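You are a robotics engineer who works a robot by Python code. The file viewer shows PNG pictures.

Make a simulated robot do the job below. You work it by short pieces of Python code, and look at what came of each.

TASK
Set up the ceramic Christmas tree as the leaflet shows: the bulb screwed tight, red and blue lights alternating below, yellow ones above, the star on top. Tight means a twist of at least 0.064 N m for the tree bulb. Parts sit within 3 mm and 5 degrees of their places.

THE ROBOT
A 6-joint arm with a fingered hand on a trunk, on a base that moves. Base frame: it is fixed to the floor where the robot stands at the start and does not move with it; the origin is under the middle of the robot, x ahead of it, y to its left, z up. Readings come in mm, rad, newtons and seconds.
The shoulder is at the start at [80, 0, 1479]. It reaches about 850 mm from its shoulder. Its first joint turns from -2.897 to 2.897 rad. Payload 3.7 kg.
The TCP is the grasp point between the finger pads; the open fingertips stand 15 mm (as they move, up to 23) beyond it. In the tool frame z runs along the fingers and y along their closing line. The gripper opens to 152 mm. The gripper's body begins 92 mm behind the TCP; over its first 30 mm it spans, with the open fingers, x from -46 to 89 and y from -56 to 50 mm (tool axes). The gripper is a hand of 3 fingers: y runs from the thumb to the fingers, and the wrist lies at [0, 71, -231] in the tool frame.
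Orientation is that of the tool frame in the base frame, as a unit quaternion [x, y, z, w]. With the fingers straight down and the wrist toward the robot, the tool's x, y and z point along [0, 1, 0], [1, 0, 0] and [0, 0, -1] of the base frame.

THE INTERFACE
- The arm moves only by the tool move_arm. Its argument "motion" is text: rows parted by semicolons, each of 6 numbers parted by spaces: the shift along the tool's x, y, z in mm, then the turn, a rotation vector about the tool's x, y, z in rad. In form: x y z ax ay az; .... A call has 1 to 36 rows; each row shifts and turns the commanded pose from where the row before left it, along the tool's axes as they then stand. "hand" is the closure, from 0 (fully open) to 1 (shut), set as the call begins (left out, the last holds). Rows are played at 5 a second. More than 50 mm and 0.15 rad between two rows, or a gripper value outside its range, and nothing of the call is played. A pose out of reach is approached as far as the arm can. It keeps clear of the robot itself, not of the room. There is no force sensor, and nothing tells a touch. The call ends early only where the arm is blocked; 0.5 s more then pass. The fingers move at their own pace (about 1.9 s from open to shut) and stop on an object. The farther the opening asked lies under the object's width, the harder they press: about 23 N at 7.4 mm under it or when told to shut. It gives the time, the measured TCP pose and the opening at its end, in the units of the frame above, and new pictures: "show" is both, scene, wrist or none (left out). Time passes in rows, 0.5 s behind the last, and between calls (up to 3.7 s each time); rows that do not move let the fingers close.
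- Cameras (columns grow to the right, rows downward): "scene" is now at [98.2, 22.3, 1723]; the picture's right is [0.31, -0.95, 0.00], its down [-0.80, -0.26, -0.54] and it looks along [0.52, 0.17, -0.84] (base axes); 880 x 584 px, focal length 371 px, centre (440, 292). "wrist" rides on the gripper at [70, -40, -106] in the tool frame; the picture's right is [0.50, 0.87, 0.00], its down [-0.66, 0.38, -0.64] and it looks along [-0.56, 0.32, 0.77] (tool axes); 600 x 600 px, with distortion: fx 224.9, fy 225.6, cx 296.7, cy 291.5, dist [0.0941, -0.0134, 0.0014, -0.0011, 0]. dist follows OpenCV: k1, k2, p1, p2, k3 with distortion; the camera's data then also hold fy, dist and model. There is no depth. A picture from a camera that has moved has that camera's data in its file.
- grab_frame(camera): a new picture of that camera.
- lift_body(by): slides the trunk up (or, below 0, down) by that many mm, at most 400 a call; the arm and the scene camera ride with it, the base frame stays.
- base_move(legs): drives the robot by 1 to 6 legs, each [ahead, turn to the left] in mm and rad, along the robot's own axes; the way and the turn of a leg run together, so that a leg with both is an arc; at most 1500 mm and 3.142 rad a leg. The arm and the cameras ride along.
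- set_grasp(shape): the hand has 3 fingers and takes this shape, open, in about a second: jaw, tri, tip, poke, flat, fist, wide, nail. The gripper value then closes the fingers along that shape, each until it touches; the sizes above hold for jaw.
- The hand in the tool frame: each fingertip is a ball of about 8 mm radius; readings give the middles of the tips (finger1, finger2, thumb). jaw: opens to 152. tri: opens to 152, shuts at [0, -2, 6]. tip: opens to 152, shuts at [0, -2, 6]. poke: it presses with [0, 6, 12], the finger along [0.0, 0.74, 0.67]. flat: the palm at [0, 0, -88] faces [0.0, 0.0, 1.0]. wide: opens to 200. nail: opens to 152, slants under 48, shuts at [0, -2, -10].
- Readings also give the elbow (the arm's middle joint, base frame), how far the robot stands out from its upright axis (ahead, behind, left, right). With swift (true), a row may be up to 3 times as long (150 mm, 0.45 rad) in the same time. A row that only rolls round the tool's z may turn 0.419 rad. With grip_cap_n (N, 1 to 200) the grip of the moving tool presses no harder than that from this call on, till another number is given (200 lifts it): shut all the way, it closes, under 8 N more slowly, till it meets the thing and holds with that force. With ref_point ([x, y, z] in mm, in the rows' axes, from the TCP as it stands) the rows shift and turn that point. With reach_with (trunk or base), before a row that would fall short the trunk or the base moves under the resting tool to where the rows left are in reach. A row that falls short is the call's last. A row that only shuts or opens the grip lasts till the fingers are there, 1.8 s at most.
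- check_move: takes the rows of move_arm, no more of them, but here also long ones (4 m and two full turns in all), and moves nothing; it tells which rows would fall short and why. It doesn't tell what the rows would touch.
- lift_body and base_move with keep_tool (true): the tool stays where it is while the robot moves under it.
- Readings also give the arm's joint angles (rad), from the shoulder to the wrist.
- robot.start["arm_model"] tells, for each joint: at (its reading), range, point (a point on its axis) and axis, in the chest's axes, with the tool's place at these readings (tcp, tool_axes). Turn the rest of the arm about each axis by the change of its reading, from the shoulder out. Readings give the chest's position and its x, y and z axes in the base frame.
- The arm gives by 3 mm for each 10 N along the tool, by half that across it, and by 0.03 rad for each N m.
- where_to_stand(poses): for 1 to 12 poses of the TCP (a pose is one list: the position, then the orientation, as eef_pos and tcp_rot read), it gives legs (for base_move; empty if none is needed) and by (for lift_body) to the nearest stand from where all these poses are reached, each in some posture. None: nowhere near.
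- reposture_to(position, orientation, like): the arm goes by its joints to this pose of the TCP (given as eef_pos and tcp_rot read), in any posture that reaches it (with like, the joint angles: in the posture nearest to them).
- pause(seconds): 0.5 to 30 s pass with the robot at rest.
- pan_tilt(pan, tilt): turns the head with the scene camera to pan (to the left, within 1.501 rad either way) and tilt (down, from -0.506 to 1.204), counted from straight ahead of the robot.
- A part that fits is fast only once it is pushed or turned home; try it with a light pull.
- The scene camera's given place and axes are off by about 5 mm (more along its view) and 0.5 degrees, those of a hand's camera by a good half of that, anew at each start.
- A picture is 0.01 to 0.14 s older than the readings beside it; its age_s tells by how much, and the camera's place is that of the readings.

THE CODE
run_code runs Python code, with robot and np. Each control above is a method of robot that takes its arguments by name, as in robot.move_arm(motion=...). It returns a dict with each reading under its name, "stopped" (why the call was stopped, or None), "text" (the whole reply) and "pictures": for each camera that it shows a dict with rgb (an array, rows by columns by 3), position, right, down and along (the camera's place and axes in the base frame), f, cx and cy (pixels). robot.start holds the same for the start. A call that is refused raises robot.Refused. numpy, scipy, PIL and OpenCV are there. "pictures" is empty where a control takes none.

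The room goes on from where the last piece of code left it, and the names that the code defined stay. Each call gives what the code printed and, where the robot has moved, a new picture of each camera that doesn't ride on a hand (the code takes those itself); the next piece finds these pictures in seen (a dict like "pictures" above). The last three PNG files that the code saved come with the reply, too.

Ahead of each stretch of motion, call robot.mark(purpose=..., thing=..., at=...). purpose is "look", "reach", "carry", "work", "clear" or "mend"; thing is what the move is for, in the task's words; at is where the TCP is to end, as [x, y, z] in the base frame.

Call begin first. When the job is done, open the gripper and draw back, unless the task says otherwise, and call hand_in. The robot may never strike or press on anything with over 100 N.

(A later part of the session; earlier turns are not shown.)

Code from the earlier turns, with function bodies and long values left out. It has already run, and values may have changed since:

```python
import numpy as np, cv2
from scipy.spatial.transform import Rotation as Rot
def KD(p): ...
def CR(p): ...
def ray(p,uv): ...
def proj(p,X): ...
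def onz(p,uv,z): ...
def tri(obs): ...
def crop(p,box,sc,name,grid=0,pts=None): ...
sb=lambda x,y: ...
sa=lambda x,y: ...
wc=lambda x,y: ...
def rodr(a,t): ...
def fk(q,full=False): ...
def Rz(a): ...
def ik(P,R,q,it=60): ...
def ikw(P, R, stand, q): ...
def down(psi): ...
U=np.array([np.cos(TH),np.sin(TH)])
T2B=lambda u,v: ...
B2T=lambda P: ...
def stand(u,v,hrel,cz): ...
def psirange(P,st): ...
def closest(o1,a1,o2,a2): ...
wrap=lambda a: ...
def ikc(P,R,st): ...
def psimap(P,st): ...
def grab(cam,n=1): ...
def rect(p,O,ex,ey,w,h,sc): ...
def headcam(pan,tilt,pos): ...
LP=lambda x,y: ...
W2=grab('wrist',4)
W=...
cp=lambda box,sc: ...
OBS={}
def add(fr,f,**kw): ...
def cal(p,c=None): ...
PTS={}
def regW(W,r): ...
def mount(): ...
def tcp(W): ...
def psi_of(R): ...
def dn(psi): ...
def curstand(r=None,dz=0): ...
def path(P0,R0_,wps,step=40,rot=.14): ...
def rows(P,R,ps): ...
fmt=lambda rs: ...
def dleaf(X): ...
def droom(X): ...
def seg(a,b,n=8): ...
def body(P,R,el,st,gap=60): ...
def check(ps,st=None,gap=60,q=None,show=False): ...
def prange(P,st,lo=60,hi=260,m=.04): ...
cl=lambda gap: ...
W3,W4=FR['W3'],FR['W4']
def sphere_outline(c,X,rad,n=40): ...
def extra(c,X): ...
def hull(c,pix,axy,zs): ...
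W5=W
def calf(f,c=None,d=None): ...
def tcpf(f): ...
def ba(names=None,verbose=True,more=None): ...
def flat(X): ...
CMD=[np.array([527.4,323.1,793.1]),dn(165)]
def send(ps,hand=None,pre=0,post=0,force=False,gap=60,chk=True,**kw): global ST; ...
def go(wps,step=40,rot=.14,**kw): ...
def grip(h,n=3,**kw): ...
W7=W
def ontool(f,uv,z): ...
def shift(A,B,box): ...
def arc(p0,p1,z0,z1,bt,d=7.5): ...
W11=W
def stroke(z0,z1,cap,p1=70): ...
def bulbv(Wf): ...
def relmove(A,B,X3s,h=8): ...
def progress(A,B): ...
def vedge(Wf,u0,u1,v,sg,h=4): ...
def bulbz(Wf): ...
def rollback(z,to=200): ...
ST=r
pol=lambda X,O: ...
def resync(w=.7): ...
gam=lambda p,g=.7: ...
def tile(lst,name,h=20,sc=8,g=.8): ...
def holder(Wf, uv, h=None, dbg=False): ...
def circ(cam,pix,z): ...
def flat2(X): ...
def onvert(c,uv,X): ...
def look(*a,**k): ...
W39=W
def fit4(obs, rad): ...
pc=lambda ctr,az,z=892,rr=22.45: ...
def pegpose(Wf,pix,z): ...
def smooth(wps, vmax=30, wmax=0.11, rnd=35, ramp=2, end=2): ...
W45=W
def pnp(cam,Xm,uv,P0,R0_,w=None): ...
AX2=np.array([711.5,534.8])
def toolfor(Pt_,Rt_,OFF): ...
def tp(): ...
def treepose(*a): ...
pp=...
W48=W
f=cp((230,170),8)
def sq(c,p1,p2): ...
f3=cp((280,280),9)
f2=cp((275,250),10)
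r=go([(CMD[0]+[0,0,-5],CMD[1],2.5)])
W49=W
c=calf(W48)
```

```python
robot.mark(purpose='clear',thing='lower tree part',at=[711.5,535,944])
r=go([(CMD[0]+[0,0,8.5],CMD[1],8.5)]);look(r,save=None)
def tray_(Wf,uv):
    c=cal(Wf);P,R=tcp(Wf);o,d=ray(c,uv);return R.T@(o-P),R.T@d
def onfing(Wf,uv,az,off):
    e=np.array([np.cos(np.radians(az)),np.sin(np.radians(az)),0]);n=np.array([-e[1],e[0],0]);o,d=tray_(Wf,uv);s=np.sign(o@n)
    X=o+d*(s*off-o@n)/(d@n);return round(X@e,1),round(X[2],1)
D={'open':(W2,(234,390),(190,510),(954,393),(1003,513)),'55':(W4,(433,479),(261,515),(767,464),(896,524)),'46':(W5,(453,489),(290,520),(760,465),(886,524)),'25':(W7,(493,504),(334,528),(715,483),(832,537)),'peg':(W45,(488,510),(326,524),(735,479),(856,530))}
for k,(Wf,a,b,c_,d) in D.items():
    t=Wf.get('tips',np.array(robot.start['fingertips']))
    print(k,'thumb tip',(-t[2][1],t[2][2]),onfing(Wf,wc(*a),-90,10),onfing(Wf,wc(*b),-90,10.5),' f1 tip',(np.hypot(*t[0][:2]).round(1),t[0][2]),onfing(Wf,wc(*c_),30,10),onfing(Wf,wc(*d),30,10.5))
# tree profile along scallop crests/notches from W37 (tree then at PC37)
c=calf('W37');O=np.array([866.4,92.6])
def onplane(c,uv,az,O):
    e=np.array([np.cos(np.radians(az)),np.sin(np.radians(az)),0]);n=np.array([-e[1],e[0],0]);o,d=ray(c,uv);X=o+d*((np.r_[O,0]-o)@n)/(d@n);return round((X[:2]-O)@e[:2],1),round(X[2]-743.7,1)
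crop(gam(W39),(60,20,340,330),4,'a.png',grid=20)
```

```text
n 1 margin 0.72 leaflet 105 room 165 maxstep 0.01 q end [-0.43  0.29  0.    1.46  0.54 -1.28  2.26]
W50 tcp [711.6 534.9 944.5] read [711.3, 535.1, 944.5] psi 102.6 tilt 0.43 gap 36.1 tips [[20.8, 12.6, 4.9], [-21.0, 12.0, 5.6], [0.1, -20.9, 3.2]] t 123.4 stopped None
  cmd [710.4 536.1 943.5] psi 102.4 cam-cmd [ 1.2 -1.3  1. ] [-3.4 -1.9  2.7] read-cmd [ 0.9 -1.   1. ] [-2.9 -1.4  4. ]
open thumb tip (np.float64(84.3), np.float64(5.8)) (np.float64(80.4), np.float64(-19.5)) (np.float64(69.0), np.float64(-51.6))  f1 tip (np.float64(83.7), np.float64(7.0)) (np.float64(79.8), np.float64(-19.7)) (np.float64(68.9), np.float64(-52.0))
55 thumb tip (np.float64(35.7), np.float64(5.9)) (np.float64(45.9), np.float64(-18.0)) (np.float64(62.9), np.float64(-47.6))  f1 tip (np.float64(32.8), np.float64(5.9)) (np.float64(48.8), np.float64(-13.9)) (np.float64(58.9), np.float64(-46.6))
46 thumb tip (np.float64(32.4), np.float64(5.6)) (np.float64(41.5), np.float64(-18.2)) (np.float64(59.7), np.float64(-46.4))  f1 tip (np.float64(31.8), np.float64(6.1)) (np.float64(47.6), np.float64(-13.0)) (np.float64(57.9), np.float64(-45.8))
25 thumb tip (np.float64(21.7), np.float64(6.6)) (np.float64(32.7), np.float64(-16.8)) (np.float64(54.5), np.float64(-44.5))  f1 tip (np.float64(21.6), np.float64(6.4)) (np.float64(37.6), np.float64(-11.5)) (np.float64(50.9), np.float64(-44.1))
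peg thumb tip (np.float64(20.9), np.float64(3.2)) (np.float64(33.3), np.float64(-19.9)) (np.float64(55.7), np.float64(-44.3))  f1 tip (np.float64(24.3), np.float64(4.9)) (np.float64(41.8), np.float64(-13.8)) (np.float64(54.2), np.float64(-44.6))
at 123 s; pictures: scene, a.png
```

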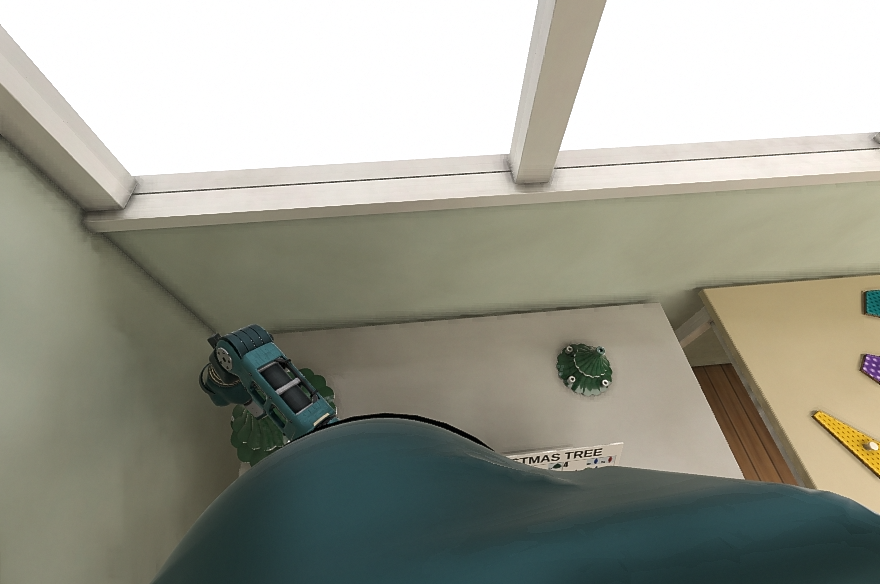

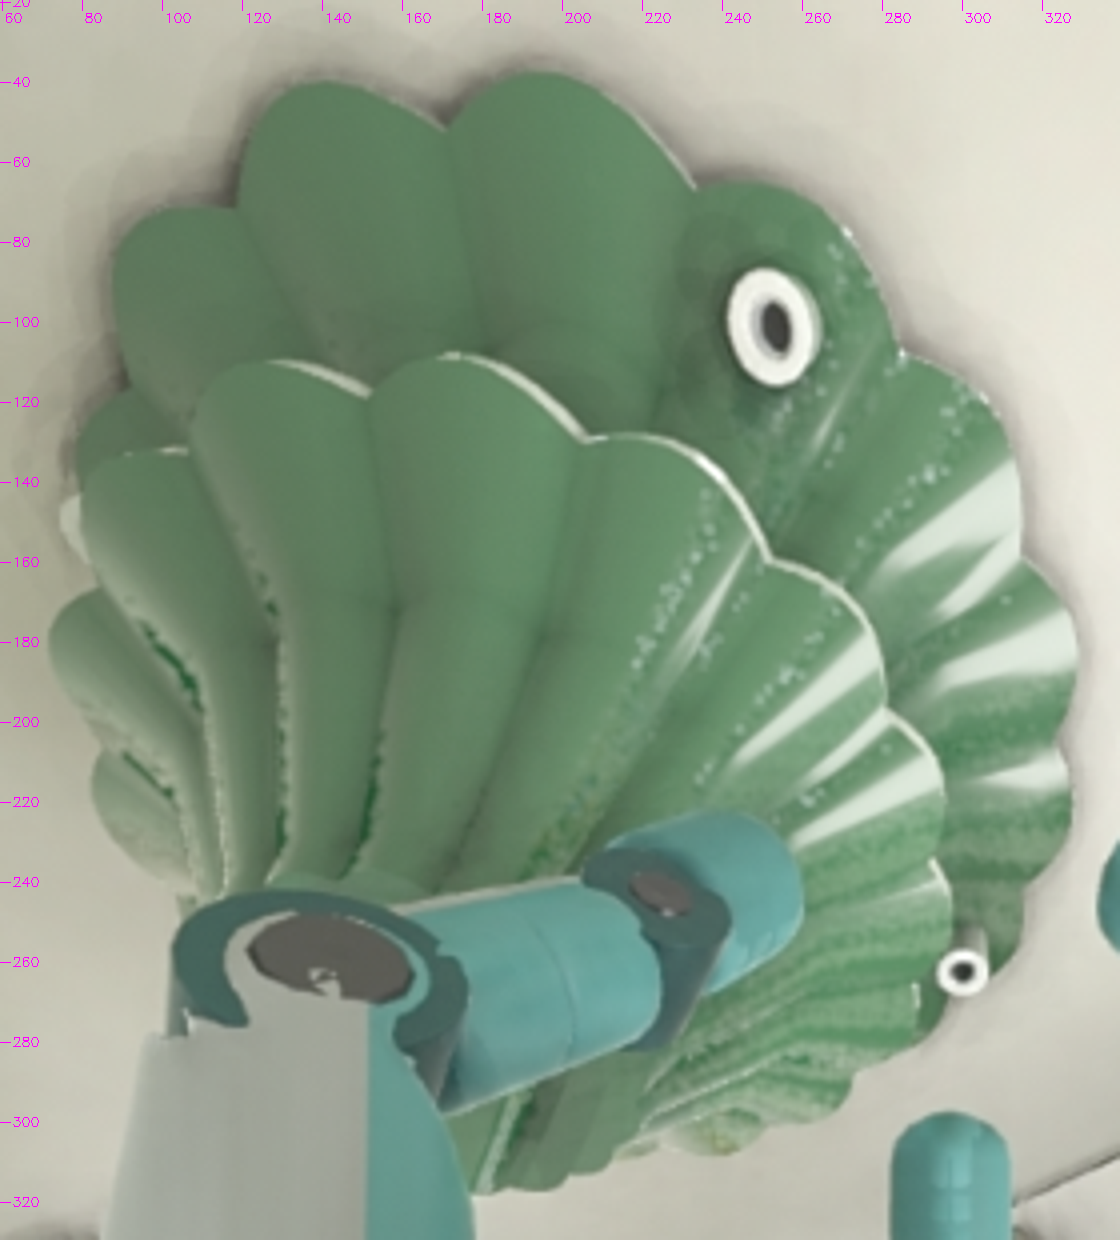

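```python
c=calf(W39);O=np.array([881.33,181.45]);f=cp((60,20),4)
for az,pp in((316.2,[(585,441),(550,640),(440,885)]),(334.2,[(372,397),(397,605),(355,868)]),(352.2,[(275,640)]),(298.2,[(770,561)]),(280.2,[(885,708)]),(262.2,[(935,862)]),(307.2,[(700,470)])):
    print(az,[onplane(c,f(*p),az,O) for p in pp])
for z in(812,815,818): print(z,[pol(onz(c,f(*p),z),np.r_[O,0]) for p in((585,441),(372,397),(770,561),(885,708),(720,478),(470,358),(850,603),(270,362))])
f=cp((0,40),4.5)
b5=[f(*v) for v in[(70,312),(95,280),(125,251),(170,250),(225,254),(262,272),(290,305),(303,345),(296,362),(260,370),(215,374),(170,362),(120,342),(82,328)]]
b4_=[f(*v) for v in[(246,668),(262,635),(282,606),(320,594),(355,590),(390,602),(412,625),(419,652),(390,672),(355,686),(300,685),(256,679)]]
zs=np.arange(761,791,2);print(zs)
print(hull(calf('W7'),b5,PTS['F5'],zs).round(1));print(hull(calf('W7'),b4_,PTS['F4'],zs).round(1))
print({k:PTS[k].round(1) for k in('N2','N3','N4','F1','F2','F3','F4','F5','sL','sR','sT')})
```

```text
316.2 [(np.float64(86.4), np.float64(82.9)), (np.float64(59.5), np.float64(94.1)), (np.float64(35.4), np.float64(137.0))]
334.2 [(np.float64(85.4), np.float64(90.5)), (np.float64(61.9), np.float64(102.7)), (np.float64(35.5), np.float64(137.0))]
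352.2 [(np.float64(59.0), np.float64(105.6))]
298.2 [(np.float64(37.4), np.float64(-112.3))]
280.2 [(np.float64(92.8), np.float64(109.0))]
262.2 [(np.float64(88.6), np.float64(106.7))]
307.2 [(np.float64(86.6), np.float64(61.5))]
812 [(83.4, 318.9), (83.8, 341.6), (83.5, 296.0), (83.8, 273.9), (88.9, 304.5), (89.6, 330.1), (89.2, 286.3), (89.5, 350.4)]
815 [(84.0, 318.3), (83.9, 340.6), (84.2, 296.0), (84.4, 274.4), (89.6, 304.2), (90.0, 329.4), (89.8, 286.5), (89.3, 349.3)]
818 [(84.6, 317.7), (84.1, 339.6), (85.0, 295.9), (85.1, 274.9), (90.2, 304.0), (90.3, 328.6), (90.5, 286.7), (89.1, 348.2)]
[761 763 765 767 769 771 773 775 777 779 781 783 785 787 789]
[6.5 6.6 6.7 6.8 6.8 6.8 6.8 6.2 5.5 4.8 4.1 3.2 2.4 1.6 0.5]
[5.9 6.1 6.4 6.6 6.6 6.6 6.5 6.  5.3 4.6 3.9 3.1 2.3 1.5 0.4]
{'N2': array([516.4, 369.9, 789. ]), 'N3': array([505.1, 414.3, 788.8]), 'N4': array([493.8, 458.2, 788.9]), 'F1': array([575.7, 337.6, 788.9]), 'F2': array([564.5, 382. , 788.9]), 'F3': array([553.4, 426.4, 789. ]), 'F4': array([542.1, 471. , 788.9]), 'F5': array([530.7, 515.1, 788.9]), 'sL': array([456. , 494.8, 802.8]), 'sR': array([509.1, 510.2, 806. ]), 'sT': array([483.4, 501. , 823. ])}
at 123 s; pictures: none, as the robot has not moved
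```

```python
c=calf(W39);f=cp((60,20),4)
for az,pp in((318.45,[(550,640),(440,885)]),(340.95,[(372,397),(397,605),(355,868)]),(3.45,[(275,640),(283,860)])):
    print(az,[onplane(c,f(*p),az,O) for p in pp])
TC=np.array([711.7,534.6]);ZB=793.6
LOWP=np.array([(126,0),(126,3),(93,22),(62,60),(89.5,63),(89.5,70),(64,90),(35.3,136.3),(22,136.3),(22,151),(0,151)])
def dprof(X,prof,ctr,z0):
    rr=np.hypot(*(X[:,:2]-ctr).T);zz=X[:,2]-z0;Q=np.c_[rr,zz];d=np.full(len(X),1e9)
    for a,b in zip(prof,prof[1:]):
        t=np.clip((Q-a)@(b-a)/((b-a)@(b-a)),0,1);d=np.minimum(d,np.linalg.norm(Q-a-t[:,None]*(b-a),axis=1))
    poly=np.vstack([prof,[(0,prof[0][1])]]).astype(np.float32)
    ins=np.array([cv2.pointPolygonTest(poly,(float(a),float(b)),False)>0 for a,b in Q]);return np.where(ins,-d,d)
def handpts(rt):
    # spheres (tool frame) for tip radius rt
    k=(rt-21.6);S=[]
    for az,j1,j2 in((-90,(32.7+.92*k,-16.8-.08*k),(54.5+.56*k,-44.5-.2*k)),(30,(37.6+.98*k,-11.5-.12*k),(50.9+.7*k,-44.1-.2*k)),(150,(37.6+.98*k,-11.5-.12*k),(50.9+.7*k,-44.1-.2*k))):
        e=np.array([np.cos(np.radians(az)),np.sin(np.radians(az)),0]);T=lambda p:e*p[0]+[0,0,p[1]]
        for a,b,ra,rb in(((rt,6),j1,9,11),(j1,j2,10.5,10.5),(j2,(48,-92),13,13)):
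            for t in np.linspace(0,1,6): S.append(np.r_[T(a)*(1-t)+T(b)*t,ra+(rb-ra)*t])
    for a in range(0,360,30): S.append([38*np.cos(np.radians(a)),38*np.sin(np.radians(a)),-108,16])
    S+=[[70,-40,-112,22],[55,-32,-125,18]]
    return np.array(S)
def lean(phi,th,opt):
    # hand leaning outward (azimuth phi) by th; opt: psi-phi
    a=np.array([-np.sin(np.radians(phi)),np.cos(np.radians(phi)),0]);return rodr(a,np.radians(th))@dn(phi+opt)
for opt in(0,120,240):
  for th in(0,10,15,20,25,30):
    R=lean(0,th,opt);o=[]
    for rt in(13.5,19):
        S=handpts(rt);tips=np.array([[0,-14.7,6],[12.7,7.35,6],[-12.7,7.35,6]])@R.T
        G=np.array([107,0,26.5+10.0-(tips[:,2]-(R@[0,0,6])[2]).min()]);P=G-R@[0,0,6]
        d=dprof(P+S[:,:3]@R.T,LOWP,np.zeros(2),0)-S[:,3];o.append((round(d[:-2].min(),1),round(d[-2:].min())))
    print(opt,th,'grip h %.1f'%(G[2]-26.5),o)
```

```text
318.45 [(np.float64(56.5), np.float64(86.3)), (np.float64(33.0), np.float64(133.6))]
340.95 [(np.float64(83.9), np.float64(70.3)), (np.float64(58.8), np.float64(89.6)), (np.float64(32.6), np.float64(131.3))]
3.45 [(np.float64(58.7), np.float64(89.6)), (np.float64(34.9), np.float64(126.7))]
0 0 grip h 10.0 [(np.float64(-5.7), 90), (np.float64(-6.5), 90)]
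0 10 grip h 12.6 [(np.float64(-1.0), 98), (np.float64(-2.0), 98)]
0 15 grip h 13.8 [(np.float64(0.2), 102), (np.float64(-1.1), 102)]
0 20 grip h 15.0 [(np.float64(1.5), 106), (np.float64(0.6), 106)]
0 25 grip h 16.2 [(np.float64(3.3), 110), (np.float64(2.1), 110)]
0 30 grip h 17.4 [(np.float64(4.6), 113), (np.float64(3.4), 113)]
120 0 grip h 10.0 [(np.float64(-5.7), 90), (np.float64(-6.5), 90)]
120 10 grip h 12.5 [(np.float64(-1.0), 99), (np.float64(-2.0), 99)]
120 15 grip h 13.8 [(np.float64(0.2), 103), (np.float64(-1.1), 103)]
120 20 grip h 15.0 [(np.float64(1.5), 106), (np.float64(0.6), 106)]
120 25 grip h 16.2 [(np.float64(3.3), 110), (np.float64(2.1), 110)]
120 30 grip h 17.3 [(np.float64(4.6), 113), (np.float64(3.4), 113)]
240 0 grip h 10.0 [(np.float64(-5.7), -16), (np.float64(-6.5), -16)]
240 10 grip h 12.5 [(np.float64(-1.0), 10), (np.float64(-2.0), 10)]
240 15 grip h 13.8 [(np.float64(0.2), 23), (np.float64(-1.1), 23)]
240 20 grip h 15.0 [(np.float64(1.5), 35), (np.float64(0.6), 35)]
240 25 grip h 16.2 [(np.float64(3.3), 46), (np.float64(2.1), 46)]
240 30 grip h 17.3 [(np.float64(4.6), 57), (np.float64(3.4), 57)]
at 123 s; pictures: none, as the robot has not moved
```

```python
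AZ0=12.45
HOLD={k:np.r_[TC+107*np.array([np.cos(np.radians(AZ0+90*k)),np.sin(np.radians(AZ0+90*k))]),ZB+26.5] for k in range(4)}
def feas(P,R,st):
    o=ikc(P,R,st)
    if not o: return None
    res=[]
    for q,mg,el in o:
        if mg>0.0:
            B=body(P,R,el,st,25);res.append((round(mg,2),q[[4,5,6]].round(1).tolist(),round(min(dleaf(X).min()-r_ for X,r_ in B)),round(min(droom(X).min()-r_ for X,r_ in B))))
    return res
for dz in(0,-70,-130):
  st=curstand(dz=dz)
  for k in range(4):
    for opt in(0,120,240):
        R=lean(AZ0+90*k,20,opt);P=HOLD[k]+[0,0,15]-R@[0,0,6]
        a,b=feas(P,R,st),feas(P+[0,0,40],R,st)
        if a: print(dz,k,opt,a,'|',b)
```

```text
0 2 0 [(np.float64(0.42), [0.3, -1.6, 1.1], 117, 157)] | [(np.float64(0.26), [0.3, -1.7, 1.1], 114, 157)]
0 2 120 [(np.float64(0.27), [-0.7, -1.7, -0.5], 171, 147)] | [(np.float64(0.11), [-0.8, -1.9, -0.7], 153, 147)]
0 2 240 [(np.float64(0.42), [-0.7, -0.6, -2.6], 109, 203), (np.float64(0.32), [2.4, 0.6, 0.6], 109, 203)] | [(np.float64(0.27), [-0.6, -0.8, -2.7], 118, 203), (np.float64(0.19), [2.5, 0.8, 0.4], 118, 203)]
0 3 0 [(np.float64(0.37), [-0.3, -1.6, -1.0], 95, 198)] | [(np.float64(0.21), [-0.3, -1.8, -1.0], 94, 190)]
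0 3 120 [(np.float64(0.2), [0.6, -0.6, 2.8], 39, 186), (np.float64(0.28), [-2.6, 0.6, -0.3], 39, 186)] | [(np.float64(0.06), [0.5, -0.7, 2.9], 61, 186), (np.float64(0.18), [-2.7, 0.7, -0.2], 61, 186)]
0 3 240 [(np.float64(0.28), [0.8, -1.7, 0.6], 100, 154)] | [(np.float64(0.15), [0.8, -1.9, 0.8], 94, 137)]
-70 2 0 [(np.float64(0.15), [0.3, -1.9, 1.1], 58, 157)] | [(np.float64(0.01), [0.3, -2.0, 1.2], 59, 157)]
-70 2 120 [(np.float64(0.01), [-0.8, -2.0, -0.8], 99, 147)] | []
-70 2 240 [(np.float64(0.18), [-0.5, -0.9, -2.8], 77, 203), (np.float64(0.1), [2.6, 0.9, 0.3], 77, 203)] | [(np.float64(0.09), [-0.5, -1.0, -2.9], 77, 203)]
-70 3 0 [(np.float64(0.1), [-0.3, -1.9, -1.0], 30, 198)] | []
-70 3 120 [(np.float64(0.12), [-2.7, 0.8, -0.1], 9, 186)] | [(np.float64(0.02), [-2.8, 0.9, -0.1], 32, 186)]
-70 3 240 [(np.float64(0.06), [0.9, -1.9, 0.9], 23, 154)] | []
-130 0 0 [(np.float64(0.58), [-0.2, -1.2, -2.4], 141, 75)] | [(np.float64(0.54), [-0.2, -1.4, -2.5], 131, 71)]
-130 1 0 [(np.float64(0.47), [0.2, -1.1, 2.5], 180, 41)] | [(np.float64(0.46), [0.2, -1.3, 2.5], 164, 41)]
-130 2 240 [(np.float64(0.05), [-0.5, -1.1, -3.0], 46, 203)] | []
at 123 s; pictures: none, as the robot has not moved
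```

```python
ZT=761.4
TRAY={k:PTS[k][:2].copy() for k in('N2','N3','N4','F1','F2','F3','F4','F5')}
LPROF=np.array([(5.8,0),(6.8,10),(.8,27.5),(0,27.5)])
STAR=np.array([483.2,502.3])
STARP=np.array([np.r_[STAR+s*np.array([.97,.245]),z] for s,z in((0,770),(0,780),(0,795),(0,810),(0,823),(14,804),(28,804),(-14,804),(-28,804),(17,772),(-17,772),(10,785),(-10,785))])
def trayclear(P,R,name,rt=22,left=None):
    S=handpts(rt);X=P+S[:,:3]@R.T;m=99
    for k in(left or TRAY):
        if k!=name: m=min(m,(dprof(X,LPROF,TRAY[k],ZT)-S[:,3]).min())
    m=min(m,(np.linalg.norm(X[:,None]-STARP[None],axis=2).min(1)-S[:,3]-4).min());return round(m,1)
def pickpose(name,phi,th,h):
    R=lean(phi,th,0);return np.r_[TRAY[name],ZT+h]-R@[0,0,6],R
for name,dz in(('F2',0),('F1',0),('F4',-120),('N3',-120)):
    st=curstand(dz=dz);print(name)
    for phi in range(0,360,20):
        P,R=pickpose(name,phi,20,16);a=feas(P,R,st);b=feas(P+[0,0,60],R,st)
        if a and b: print('  ',phi,trayclear(P,R,name),a[0],b[0][0])
for dz in(-90,-100,-110,-120):
    st=curstand(dz=dz);print(dz,[feas(HOLD[k]+[0,0,15]-lean(AZ0+90*k,20,0)@[0,0,6],lean(AZ0+90*k,20,0),st) for k in(0,1)])
```

```text
F2
   0 4.7 (np.float64(0.83), [-0.4, -1.2, -1.8], 66, 321) 0.61
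   20 6.9 (np.float64(0.86), [-0.3, -1.1, -2.1], 68, 316) 0.71
   40 4.5 (np.float64(0.5), [-0.2, -1.0, -2.5], 71, 299) 0.44
   60 11.1 (np.float64(0.11), [-0.1, -0.9, -2.9], 74, 286) 0.09
   100 -7.0 (np.float64(0.39), [0.2, -1.0, 2.6], 78, 270) 0.34
   120 0.7 (np.float64(0.76), [0.3, -1.0, 2.2], 78, 249) 0.69
   140 8.0 (np.float64(0.87), [0.3, -1.1, 1.9], 78, 239) 0.64
   160 6.2 (np.float64(0.75), [0.4, -1.3, 1.6], 77, 243) 0.53
   180 1.3 (np.float64(0.63), [0.3, -1.4, 1.2], 76, 259) 0.41
   200 -4.1 (np.float64(0.52), [0.3, -1.5, 0.9], 74, 286) 0.3
   220 4.6 (np.float64(0.44), [0.2, -1.6, 0.6], 71, 321) 0.21
   240 11.2 (np.float64(0.39), [0.1, -1.6, 0.2], 69, 332) 0.16
   260 5.7 (np.float64(0.39), [-0.0, -1.6, -0.1], 66, 338) 0.15
   280 -7.0 (np.float64(0.42), [-0.2, -1.6, -0.5], 60, 339) 0.19
   300 0.6 (np.float64(0.5), [-0.3, -1.5, -0.8], 39, 339) 0.27
   320 10.2 (np.float64(0.6), [-0.3, -1.4, -1.2], 45, 334) 0.38
   340 6.5 (np.float64(0.72), [-0.4, -1.3, -1.5], 64, 326) 0.49
F1
   0 4.7 (np.float64(0.88), [-0.3, -1.1, -1.9], 43, 362) 0.66
   20 12.0 (np.float64(0.73), [-0.3, -1.0, -2.3], 45, 346) 0.67
   40 22.5 (np.float64(0.37), [-0.2, -1.0, -2.6], 48, 330) 0.32
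   80 5.7 (np.float64(0.13), [0.1, -0.9, 2.9], 54, 322) 0.1
   100 -7.0 (np.float64(0.51), [0.2, -1.0, 2.5], 55, 316) 0.45
   120 0.6 (np.float64(0.87), [0.3, -1.1, 2.1], 56, 294) 0.72
   140 7.8 (np.float64(0.84), [0.4, -1.2, 1.8], 57, 285) 0.62
   160 6.1 (np.float64(0.72), [0.4, -1.3, 1.5], 56, 288) 0.5
   180 16.4 (np.float64(0.61), [0.3, -1.4, 1.1], 54, 305) 0.39
   200 6.9 (np.float64(0.51), [0.3, -1.5, 0.8], 52, 332) 0.29
   220 4.5 (np.float64(0.43), [0.2, -1.6, 0.5], 42, 367) 0.21
   240 11.1 (np.float64(0.4), [0.0, -1.6, 0.1], 28, 378) 0.17
   260 17.4 (np.float64(0.41), [-0.1, -1.6, -0.2], 21, 384) 0.18
   280 24.3 (np.float64(0.46), [-0.2, -1.6, -0.6], 15, 382) 0.23
   300 20.2 (np.float64(0.54), [-0.3, -1.5, -0.9], -2, 377) 0.32
   320 14.0 (np.float64(0.65), [-0.3, -1.4, -1.3], 24, 373) 0.43
   340 6.5 (np.float64(0.76), [-0.4, -1.2, -1.6], 41, 368) 0.55
F4
   0 4.5 (np.float64(0.36), [-0.3, -1.6, -1.8], 36, 230) 0.15
   20 -1.2 (np.float64(0.47), [-0.3, -1.5, -2.1], 35, 224) 0.26
   40 3.9 (np.float64(0.55), [-0.2, -1.4, -2.5], 36, 208) 0.35
   60 8.0 (np.float64(0.22), [-0.1, -1.4, -2.8], 36, 194) 0.19
   100 -6.8 (np.float64(0.18), [0.1, -1.4, 2.8], 38, 179) 0.15
   120 -2.1 (np.float64(0.51), [0.2, -1.4, 2.5], 39, 157) 0.35
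   140 -8.7 (np.float64(0.49), [0.3, -1.5, 2.2], 40, 147) 0.27
   160 -7.7 (np.float64(0.38), [0.3, -1.6, 1.8], 40, 151) 0.17
   180 2.1 (np.float64(0.26), [0.4, -1.8, 1.5], 41, 167) 0.05
   340 6.5 (np.float64(0.24), [-0.4, -1.8, -1.5], 37, 234) 0.03
N3
   0 1.4 (np.float64(0.31), [-0.4, -1.7, -1.7], 54, 278) 0.09
   20 -3.9 (np.float64(0.42), [-0.3, -1.6, -2.0], 53, 272) 0.2
   40 4.6 (np.float64(0.51), [-0.2, -1.5, -2.4], 52, 255) 0.29
   60 4.0 (np.float64(0.31), [-0.2, -1.4, -2.7], 51, 242) 0.28
   100 -6.8 (np.float64(0.07), [0.1, -1.4, 2.9], 52, 227) 0.05
   120 0.1 (np.float64(0.4), [0.2, -1.4, 2.6], 52, 205) 0.34
   140 10.4 (np.float64(0.49), [0.3, -1.5, 2.3], 53, 195) 0.27
   160 6.6 (np.float64(0.39), [0.3, -1.6, 2.0], 54, 199) 0.17
   180 4.7 (np.float64(0.28), [0.4, -1.7, 1.6], 55, 215) 0.06
-90 [None, None]
-100 [None, None]
-110 [[(np.float64(0.39), [-0.2, -1.1, -2.4], 176, 75)], None]
-120 [[(np.float64(0.52), [-0.2, -1.1, -2.4], 156, 75)], [(np.float64(0.31), [0.2, -1.0, 2.5], 203, 41)]]
at 123 s; pictures: none, as the robot has not moved
```

```python
PLACED=[];LEFT=list(TRAY);UPPER=[None]
def clear(ps,rt=22,name=None,st=None,carry=None,q=None):
    st=st or curstand();m=dict(tree=99,tray=99,placed=99,upper=99)
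    q=np.array(ST['joint angles'] if q is None else q)
    for P,R in ps:
        S=handpts(rt);X=P+S[:,:3]@R.T;rr=S[:,3]
        o=ikc(P,R,st)
        if o:
            o.sort(key=lambda t:np.abs(t[0]-q).max());q=o[0][0]
            for Y,r_ in body(P,R,o[0][2],st)[:3]: X=np.vstack([X,Y]);rr=np.r_[rr,[r_]*len(Y)]
        if carry is not None: X=np.vstack([X,P+carry[:,:3]@R.T]);rr=np.r_[rr,carry[:,3]]
        m['tree']=min(m['tree'],(dprof(X,LOWP,TC,ZB)-rr).min())
        if UPPER[0] is not None: m['upper']=min(m['upper'],(dprof(X,*UPPER[0])-rr).min())
        if X[:,2].min()<860:
            for k in LEFT:
                if k!=name: m['tray']=min(m['tray'],(dprof(X,LPROF,TRAY[k],ZT)-rr).min())
            if name!='star': m['tray']=min(m['tray'],(np.linalg.norm(X[:,None]-STARP[None],axis=2).min(1)-rr-4).min())
        for H in PLACED: m['placed']=min(m['placed'],(dprof(X,LPROF,H[:2],H[2])-rr).min())
    print({k:round(float(v),1) for k,v in m.items()});return m
resync(.6)
r=grip(cl(50),n=1)
name='F2';PHI=147;GH=15.2
Pg,Rg=pickpose(name,PHI,20,GH)
robot.mark(purpose='reach',thing='blue light',at=Pg.tolist())
ps=smooth([(CMD[0]+[0,0,32],CMD[1]),([610,430,940],lean(130,12,0)),(Pg+[0,0,70],Rg),(Pg+[0,0,30],Rg)],vmax=40,wmax=.13,rnd=20,ramp=1,end=1)
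m=clear(ps,rt=30,name=name);assert min(m.values())>1
r=send(ps,hand=cl(44));look(r,save='b.png')
```

```text
{'tree': 4.3, 'tray': 20.9, 'placed': 99.0, 'upper': 99.0}
n 10 margin 0.38 leaflet 87 room 157 maxstep 0.13 q end [-0.82 -0.11  0.    1.5   0.34 -1.29  1.82]
W51 tcp [562.1 382.7 811.6] read [561.6, 383.1, 811.1] psi 147.0 tilt 20.19 gap 43.8 tips [[26.2, 15.5, 6.1], [-26.0, 15.5, 5.6], [-0.2, -29.3, 5.8]] t 127.4 stopped None
  cmd [562.8 383.1 812.2] psi 147.0 cam-cmd [-0.7 -0.3 -0.6] [-2.3 -2.5 -0.1] read-cmd [-1.2  0.  -1.1] [-1.8  1.4  2. ]
at 127 s; pictures: scene, b.png
```

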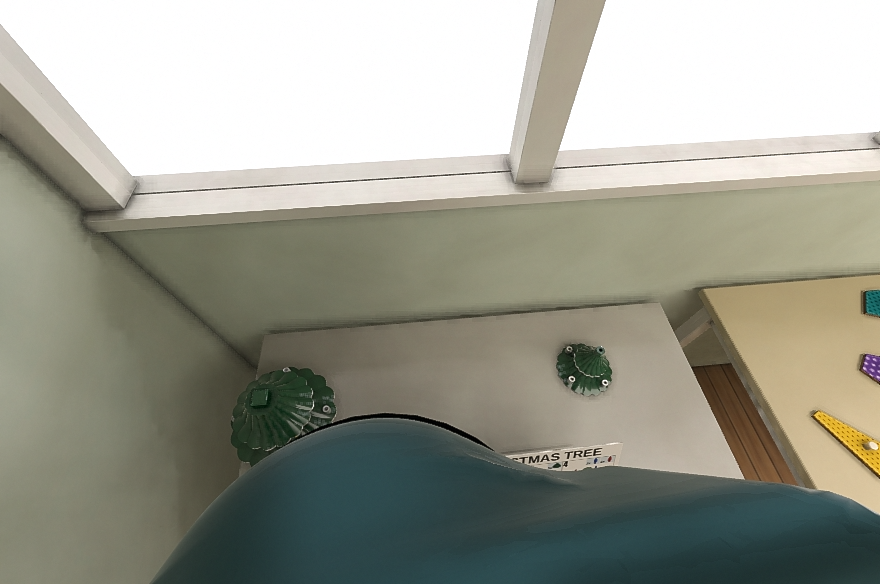

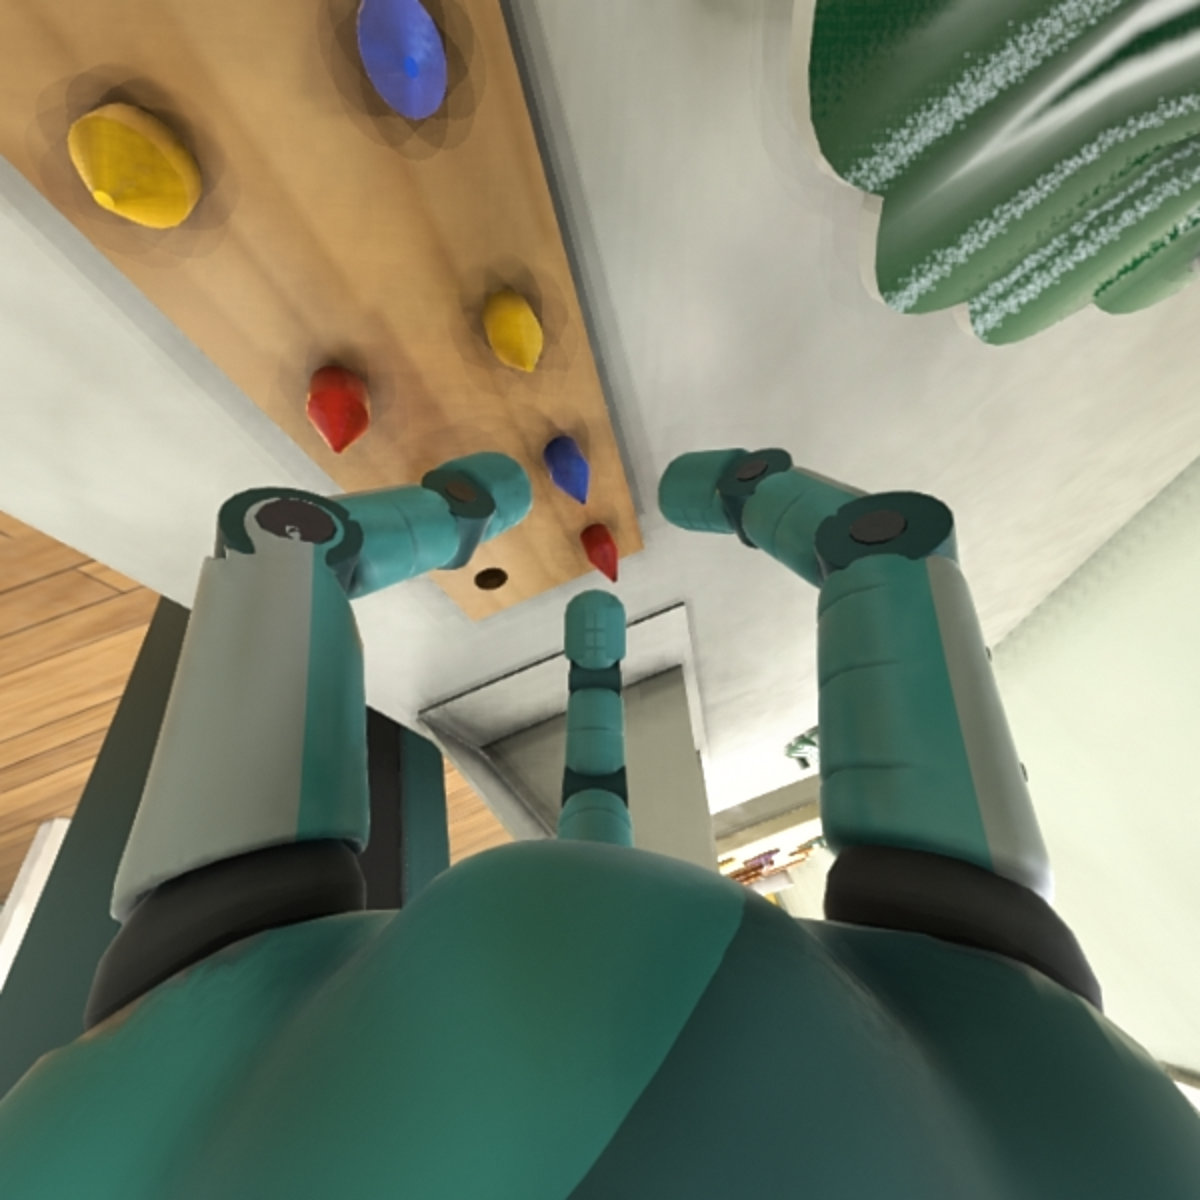

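```python
W51=W;c=calf(W51)
ks=['N4','F4','F3','N3','F2','F1','tFR','tNR'];uvs=[proj(c,PTS[k]) for k in ks];print([(k,u.round(1)) for k,u in zip(ks,uvs)])
tile([(W51,u) for u in uvs],'a.png',h=16,sc=10)
```

```text
[('N4', array([ 52.3, 101.1])), ('F4', array([204. ,  32.7])), ('F3', array([263.8, 183. ])), ('N3', array([167.8, 223.4])), ('F2', array([290.4, 250.4])), ('F1', array([306.1, 289.8])), ('tFR', array([320.8, 273.5])), ('tNR', array([236.5, 310.1]))]
at 127 s; pictures: a.png
```

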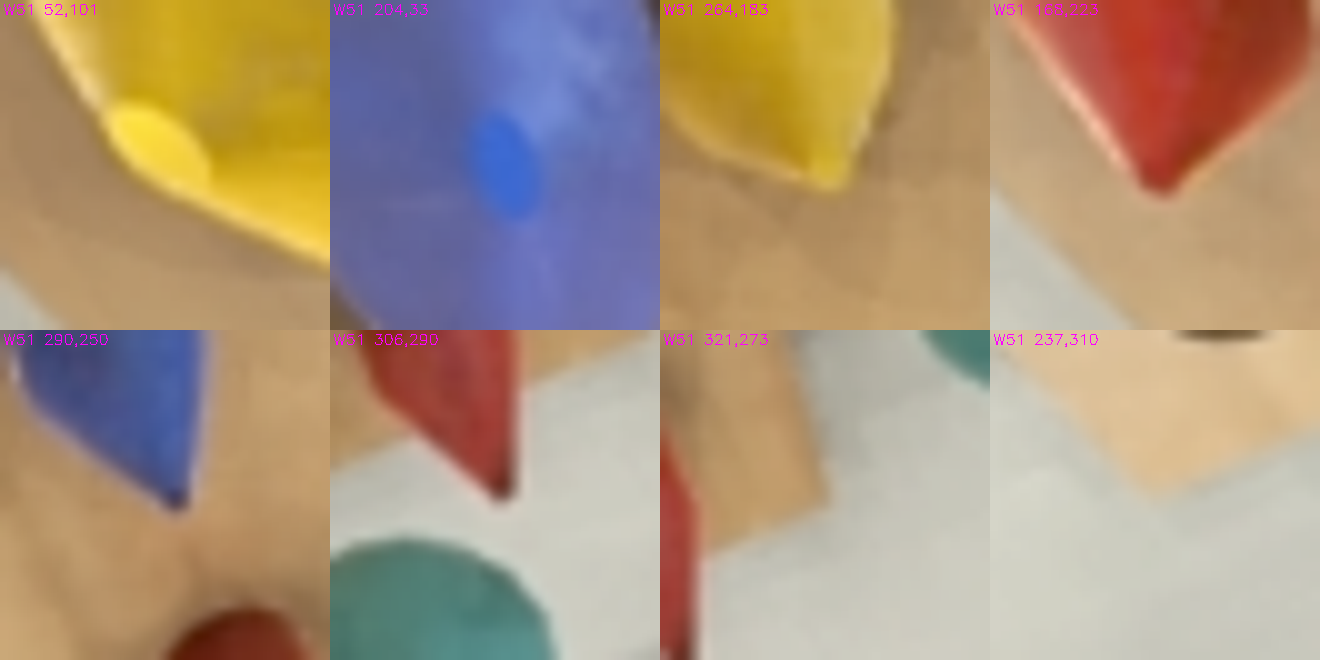

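```python
for k,uv in dict(N4=(51.5,99.1),F4=(205.0,33.1),F3=(264.3,183.5),N3=(168.5,224.8),F2=(291.1,250.5),F1=(306.7,289.5),tFR=(321.7,273.8),tNR=(237.2,311.0)).items(): OBS[k]['W51']=uv
ba(more=flat2,verbose=['N2','N3','N4','F1','F2','F3','F4','F5','tFR','sock','pF'])
P,R=tcpf('W51');print('hand',P,'cmd',CMD[0],'F2 tool',R.T@(PTS['F2']-P))
```

```text
W [-0.138  3.207  1.776] [ 0.022 -2.03  -0.555] sd [0.102 1.182 1.34 ] [1.67  0.938 1.802]
S [ 0.56  -0.778  1.938] [-1.291 -1.432 -4.824]
{'W2': (0.19, [0.2, -0.0, 0.1]), 'W0': (0.22, [0.3, 0.3, -0.0]), 'W3': (0.21, [0.1, -0.4, 0.4]), 'W7': (0.18, [0.0, 0.6, 0.5]), 'S1': (0.37, [0.0, -0.0, 0.0]), 'W4': (0.31, [-0.6, -0.3, -0.3]), 'W51': (0.18, [-0.1, -0.1, -0.2]), 'W5': (0.2, [-0.1, -0.2, -0.6]), 'S2': (0.18, [0.0, 0.0, 0.0]), 'S3': (0.27, [-0.0, 0.0, -0.0]), 'S0': (0.06, [-0.0, 0.0, -0.0]), 'W36': (0.12, [-0.4, -0.2, 0.2]), 'W37': (0.21, [0.6, 0.4, 0.0])}
big []
tFR [600.3 321.1 762.2] [0.6 0.9 1.8]
N2 [516.5 369.8 789.7] [0.4 0.6 1.7]
N3 [505.2 414.1 789.6] [0.4 0.6 1.7]
N4 [493.9 458.7 789.7] [0.5 0.6 1.7]
F1 [575.7 337.8 789.6] [0.5 0.8 1.7]
F2 [564.5 381.9 789.6] [0.4 0.6 1.7]
F3 [553.4 426.2 789.6] [0.4 0.6 1.7]
F4 [542.2 470.9 789.6] [0.4 0.6 1.7]
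F5 [530.8 515.  789.7] [0.5 0.6 1.7]
sock [711.4 534.3 811.6] [0.6 0.8 1.8]
pF [888.6  89.7 892.6] [0.7 0.5 1.8]
hand [561.953 382.68  811.322] cmd [562.768 383.086 812.238] F2 tool [ 0.71  -5.051 21.316]
at 127 s; pictures: none, as the robot has not moved
```

```python
ZT=762.1;ZB=794.3;TRAY={k:PTS[k][:2].copy() for k in TRAY}
HOLD={k:np.r_[TC+107*np.array([np.cos(np.radians(AZ0+90*k)),np.sin(np.radians(AZ0+90*k))]),ZB+26.5] for k in range(4)}
def syncto(P,R,w=1.):
    CMD[0]=CMD[0]+w*(P-CMD[0]);CMD[1]=Rot.from_rotvec(w*Rot.from_matrix(R@CMD[1].T).as_rotvec()).as_matrix()@CMD[1]
syncto(P,R,.8)
Pg,Rg=pickpose(name,PHI,20,GH)
r=go([(Pg+[0,0,12],Rg,18),(Pg,Rg,6)],hand=cl(29));look(r,save=None);W52=W
def lightpts(B,ax,stem=0,n=24):
    ax=ax/np.linalg.norm(ax);a=np.cross(ax,[1,0,0.]);a/=np.linalg.norm(a);b=np.cross(ax,a);t=np.linspace(0,2*np.pi,n,endpoint=False)[:,None]
    return np.vstack([B+ax*h+r_*(np.cos(t)*a+np.sin(t)*b) for r_,h in LPROF[:3]])
def outline(c,X):
    uv=proj(c,X).astype(np.float32);h=cv2.convexHull(uv)[:,0];return np.vstack([np.linspace(a,b,max(1,int(np.linalg.norm(a-b)/1.5)),endpoint=False) for a,b in zip(h,np.roll(h,-1,0))])
EZ=np.array([0,0,1.])
crop(gam(W,.9),(240,200,360,320),9,'a.png',grid=10,pts=outline(calf(W),lightpts(np.r_[TRAY[name],ZT],EZ)))
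```

```text
n 3 margin 0.78 leaflet 78 room 239 maxstep 0.08 q end [-0.82 -0.08  0.    1.35  0.36 -1.18  1.78]
W52 tcp [562.  384.1 783.6] read [561.3, 382.1, 784.0] psi 146.9 tilt 19.99 gap 27.7 tips [[11.8, 6.9, 1.6], [-10.9, 6.7, 2.8], [-0.2, -17.1, 3.8]] t 128.5 stopped None
  cmd [562.8 383.  782.9] psi 147.0 cam-cmd [-0.8  1.1  0.7] [ 0.3 -0.1 -1.5] read-cmd [-1.5 -0.9  1.1] [-1.2  0.9 -2.4]
at 129 s; pictures: scene, a.png
```

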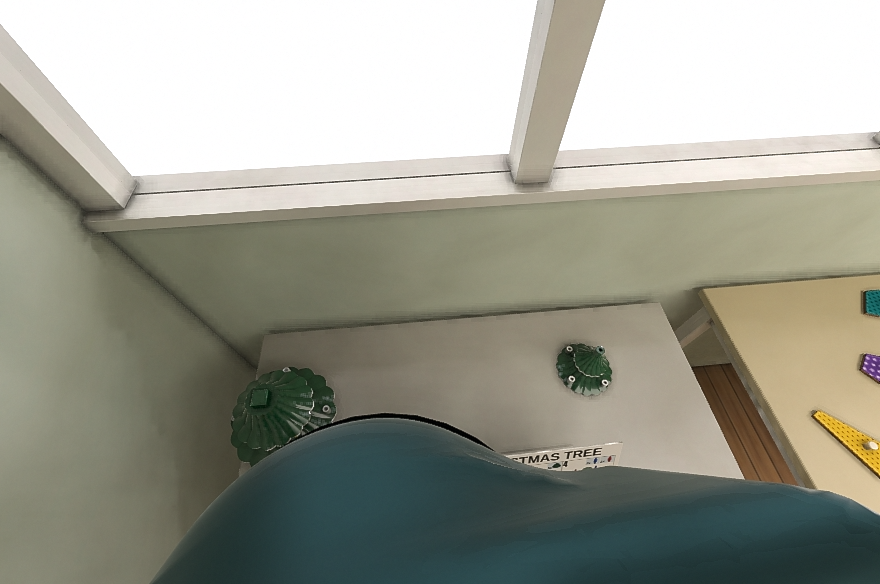

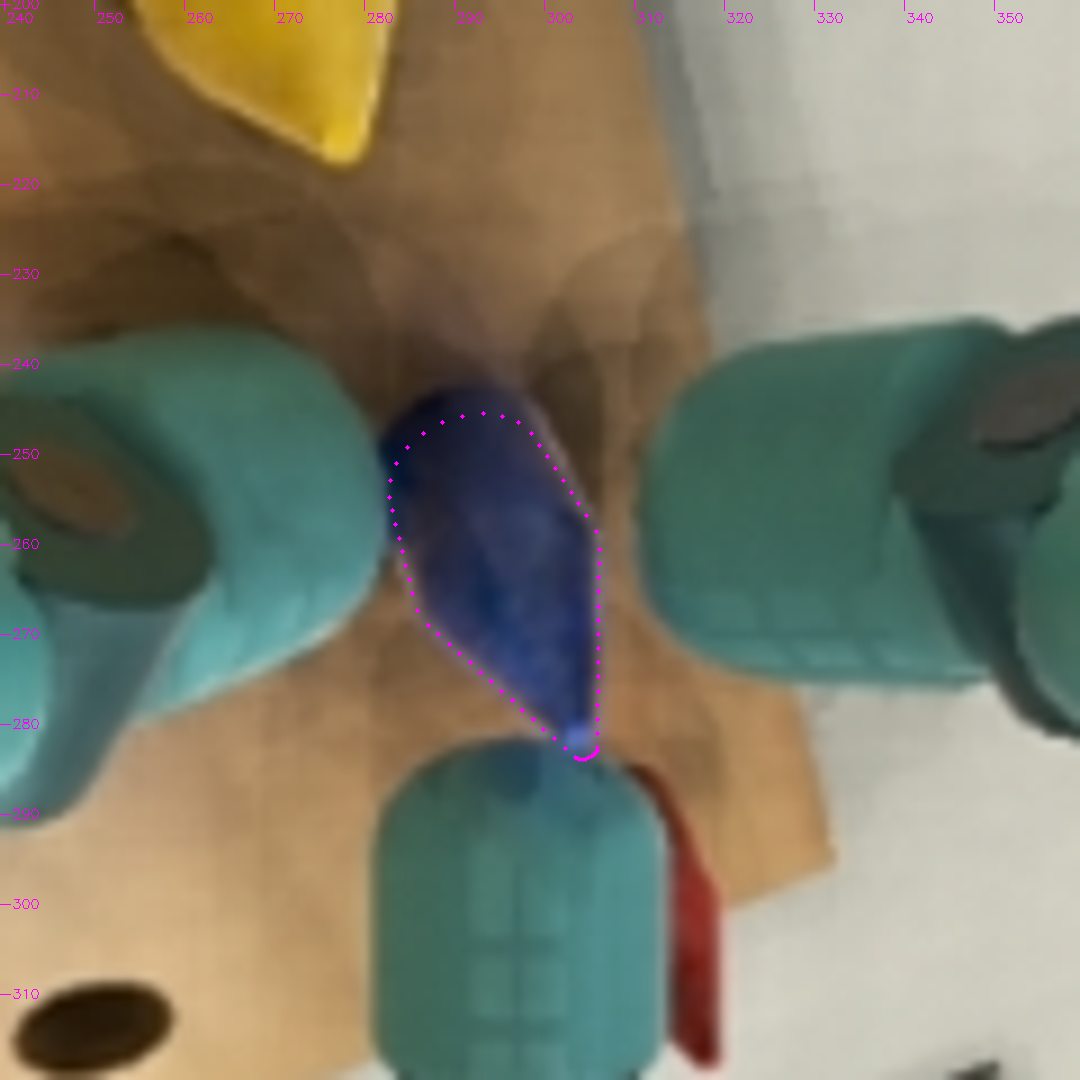

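```python
look(save=None);W53=W
crop(gam(W,.9),(150,200,450,400),4.5,'a.png',grid=10)
print(shift(W52,W53,(250,232,290,282)),shift(W52,W53,(306,232,345,282)))
f=cp((240,200),9);print(onfing(W52,f(72,490),-90,10),onfing(W52,f(1035,405),30,10))
print('W51',onfing(W51,wc(460,491),-90,10),onfing(W51,wc(296,520),-90,10.5),onfing(W51,wc(752,470),30,10),onfing(W51,wc(878,526),30,10.5))
```

```text
W53 tcp [562.  384.  783.6] read [561.3, 382.1, 784.0] psi 146.9 tilt 19.99 gap 27.7 tips [[11.8, 6.9, 1.6], [-10.9, 6.7, 2.8], [-0.2, -17.1, 3.8]] t 128.5 stopped None
  cmd [562.8 383.  782.9] psi 147.0 cam-cmd [-0.8  1.1  0.7] [ 0.3 -0.  -1.5] read-cmd [-1.5 -0.9  1.1] [-1.2  0.9 -2.4]
(array([0.01, 0.  ]), 1.0) (array([ 0.01, -0.01]), 1.0)
(np.float64(31.6), np.float64(-18.7)) (np.float64(36.1), np.float64(-14.1))
W51 (np.float64(40.0), np.float64(-18.3)) (np.float64(59.1), np.float64(-46.5)) (np.float64(45.7), np.float64(-14.1)) (np.float64(56.8), np.float64(-46.2))
at 129 s; pictures: a.png
```

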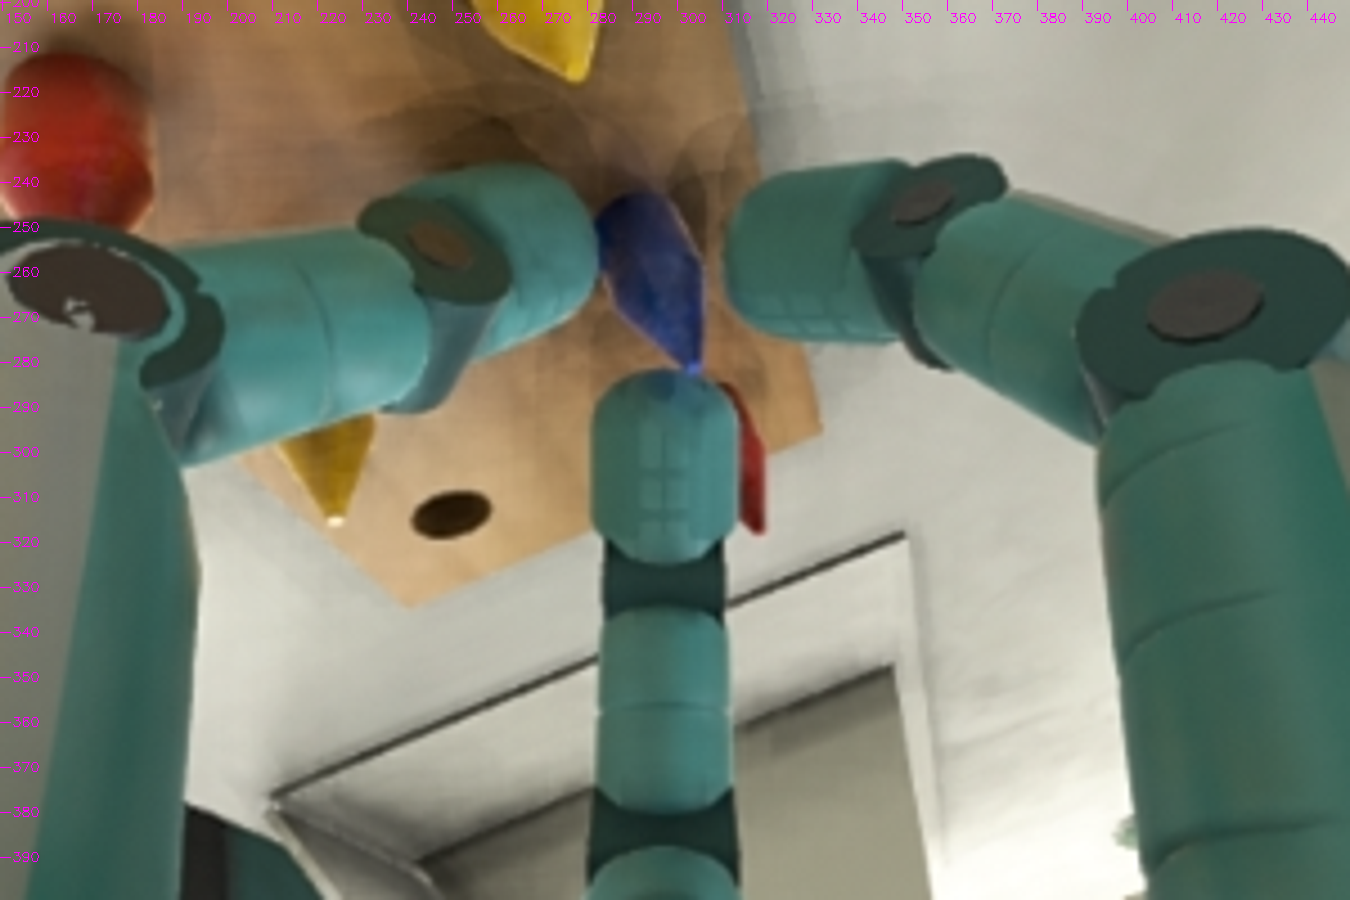

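```python
t=robot.check_move(motion='0 0 0 0 0 0');print(t['text']);print({k:v for k,v in t.items() if k not in('text','pictures')})
P,R=tcp(W53);print(proj(cal(W53),P+R@[0,0,6]))
pts=np.vstack([sphere_outline(cal(W53),P+R@t_,8) for t_ in W53['tips']])
crop(gam(W,.9),(240,200,360,320),9,'a.png',grid=10,pts=pts)
```

```text
every row is in reach
fingertips at the last pose, as now bent (base frame): [[575.0, 391.0, 784.0], [562.0, 370.0, 784.0], [550.0, 392.0, 774.0]]
{'stopped': None, 'every row is in reach': '', 'fingertips at the last pose, as now bent (base frame)': [[575.0, 391.0, 784.0], [562.0, 370.0, 784.0], [550.0, 392.0, 774.0]]}
[297.229 268.333]
at 129 s; pictures: scene, a.png
```

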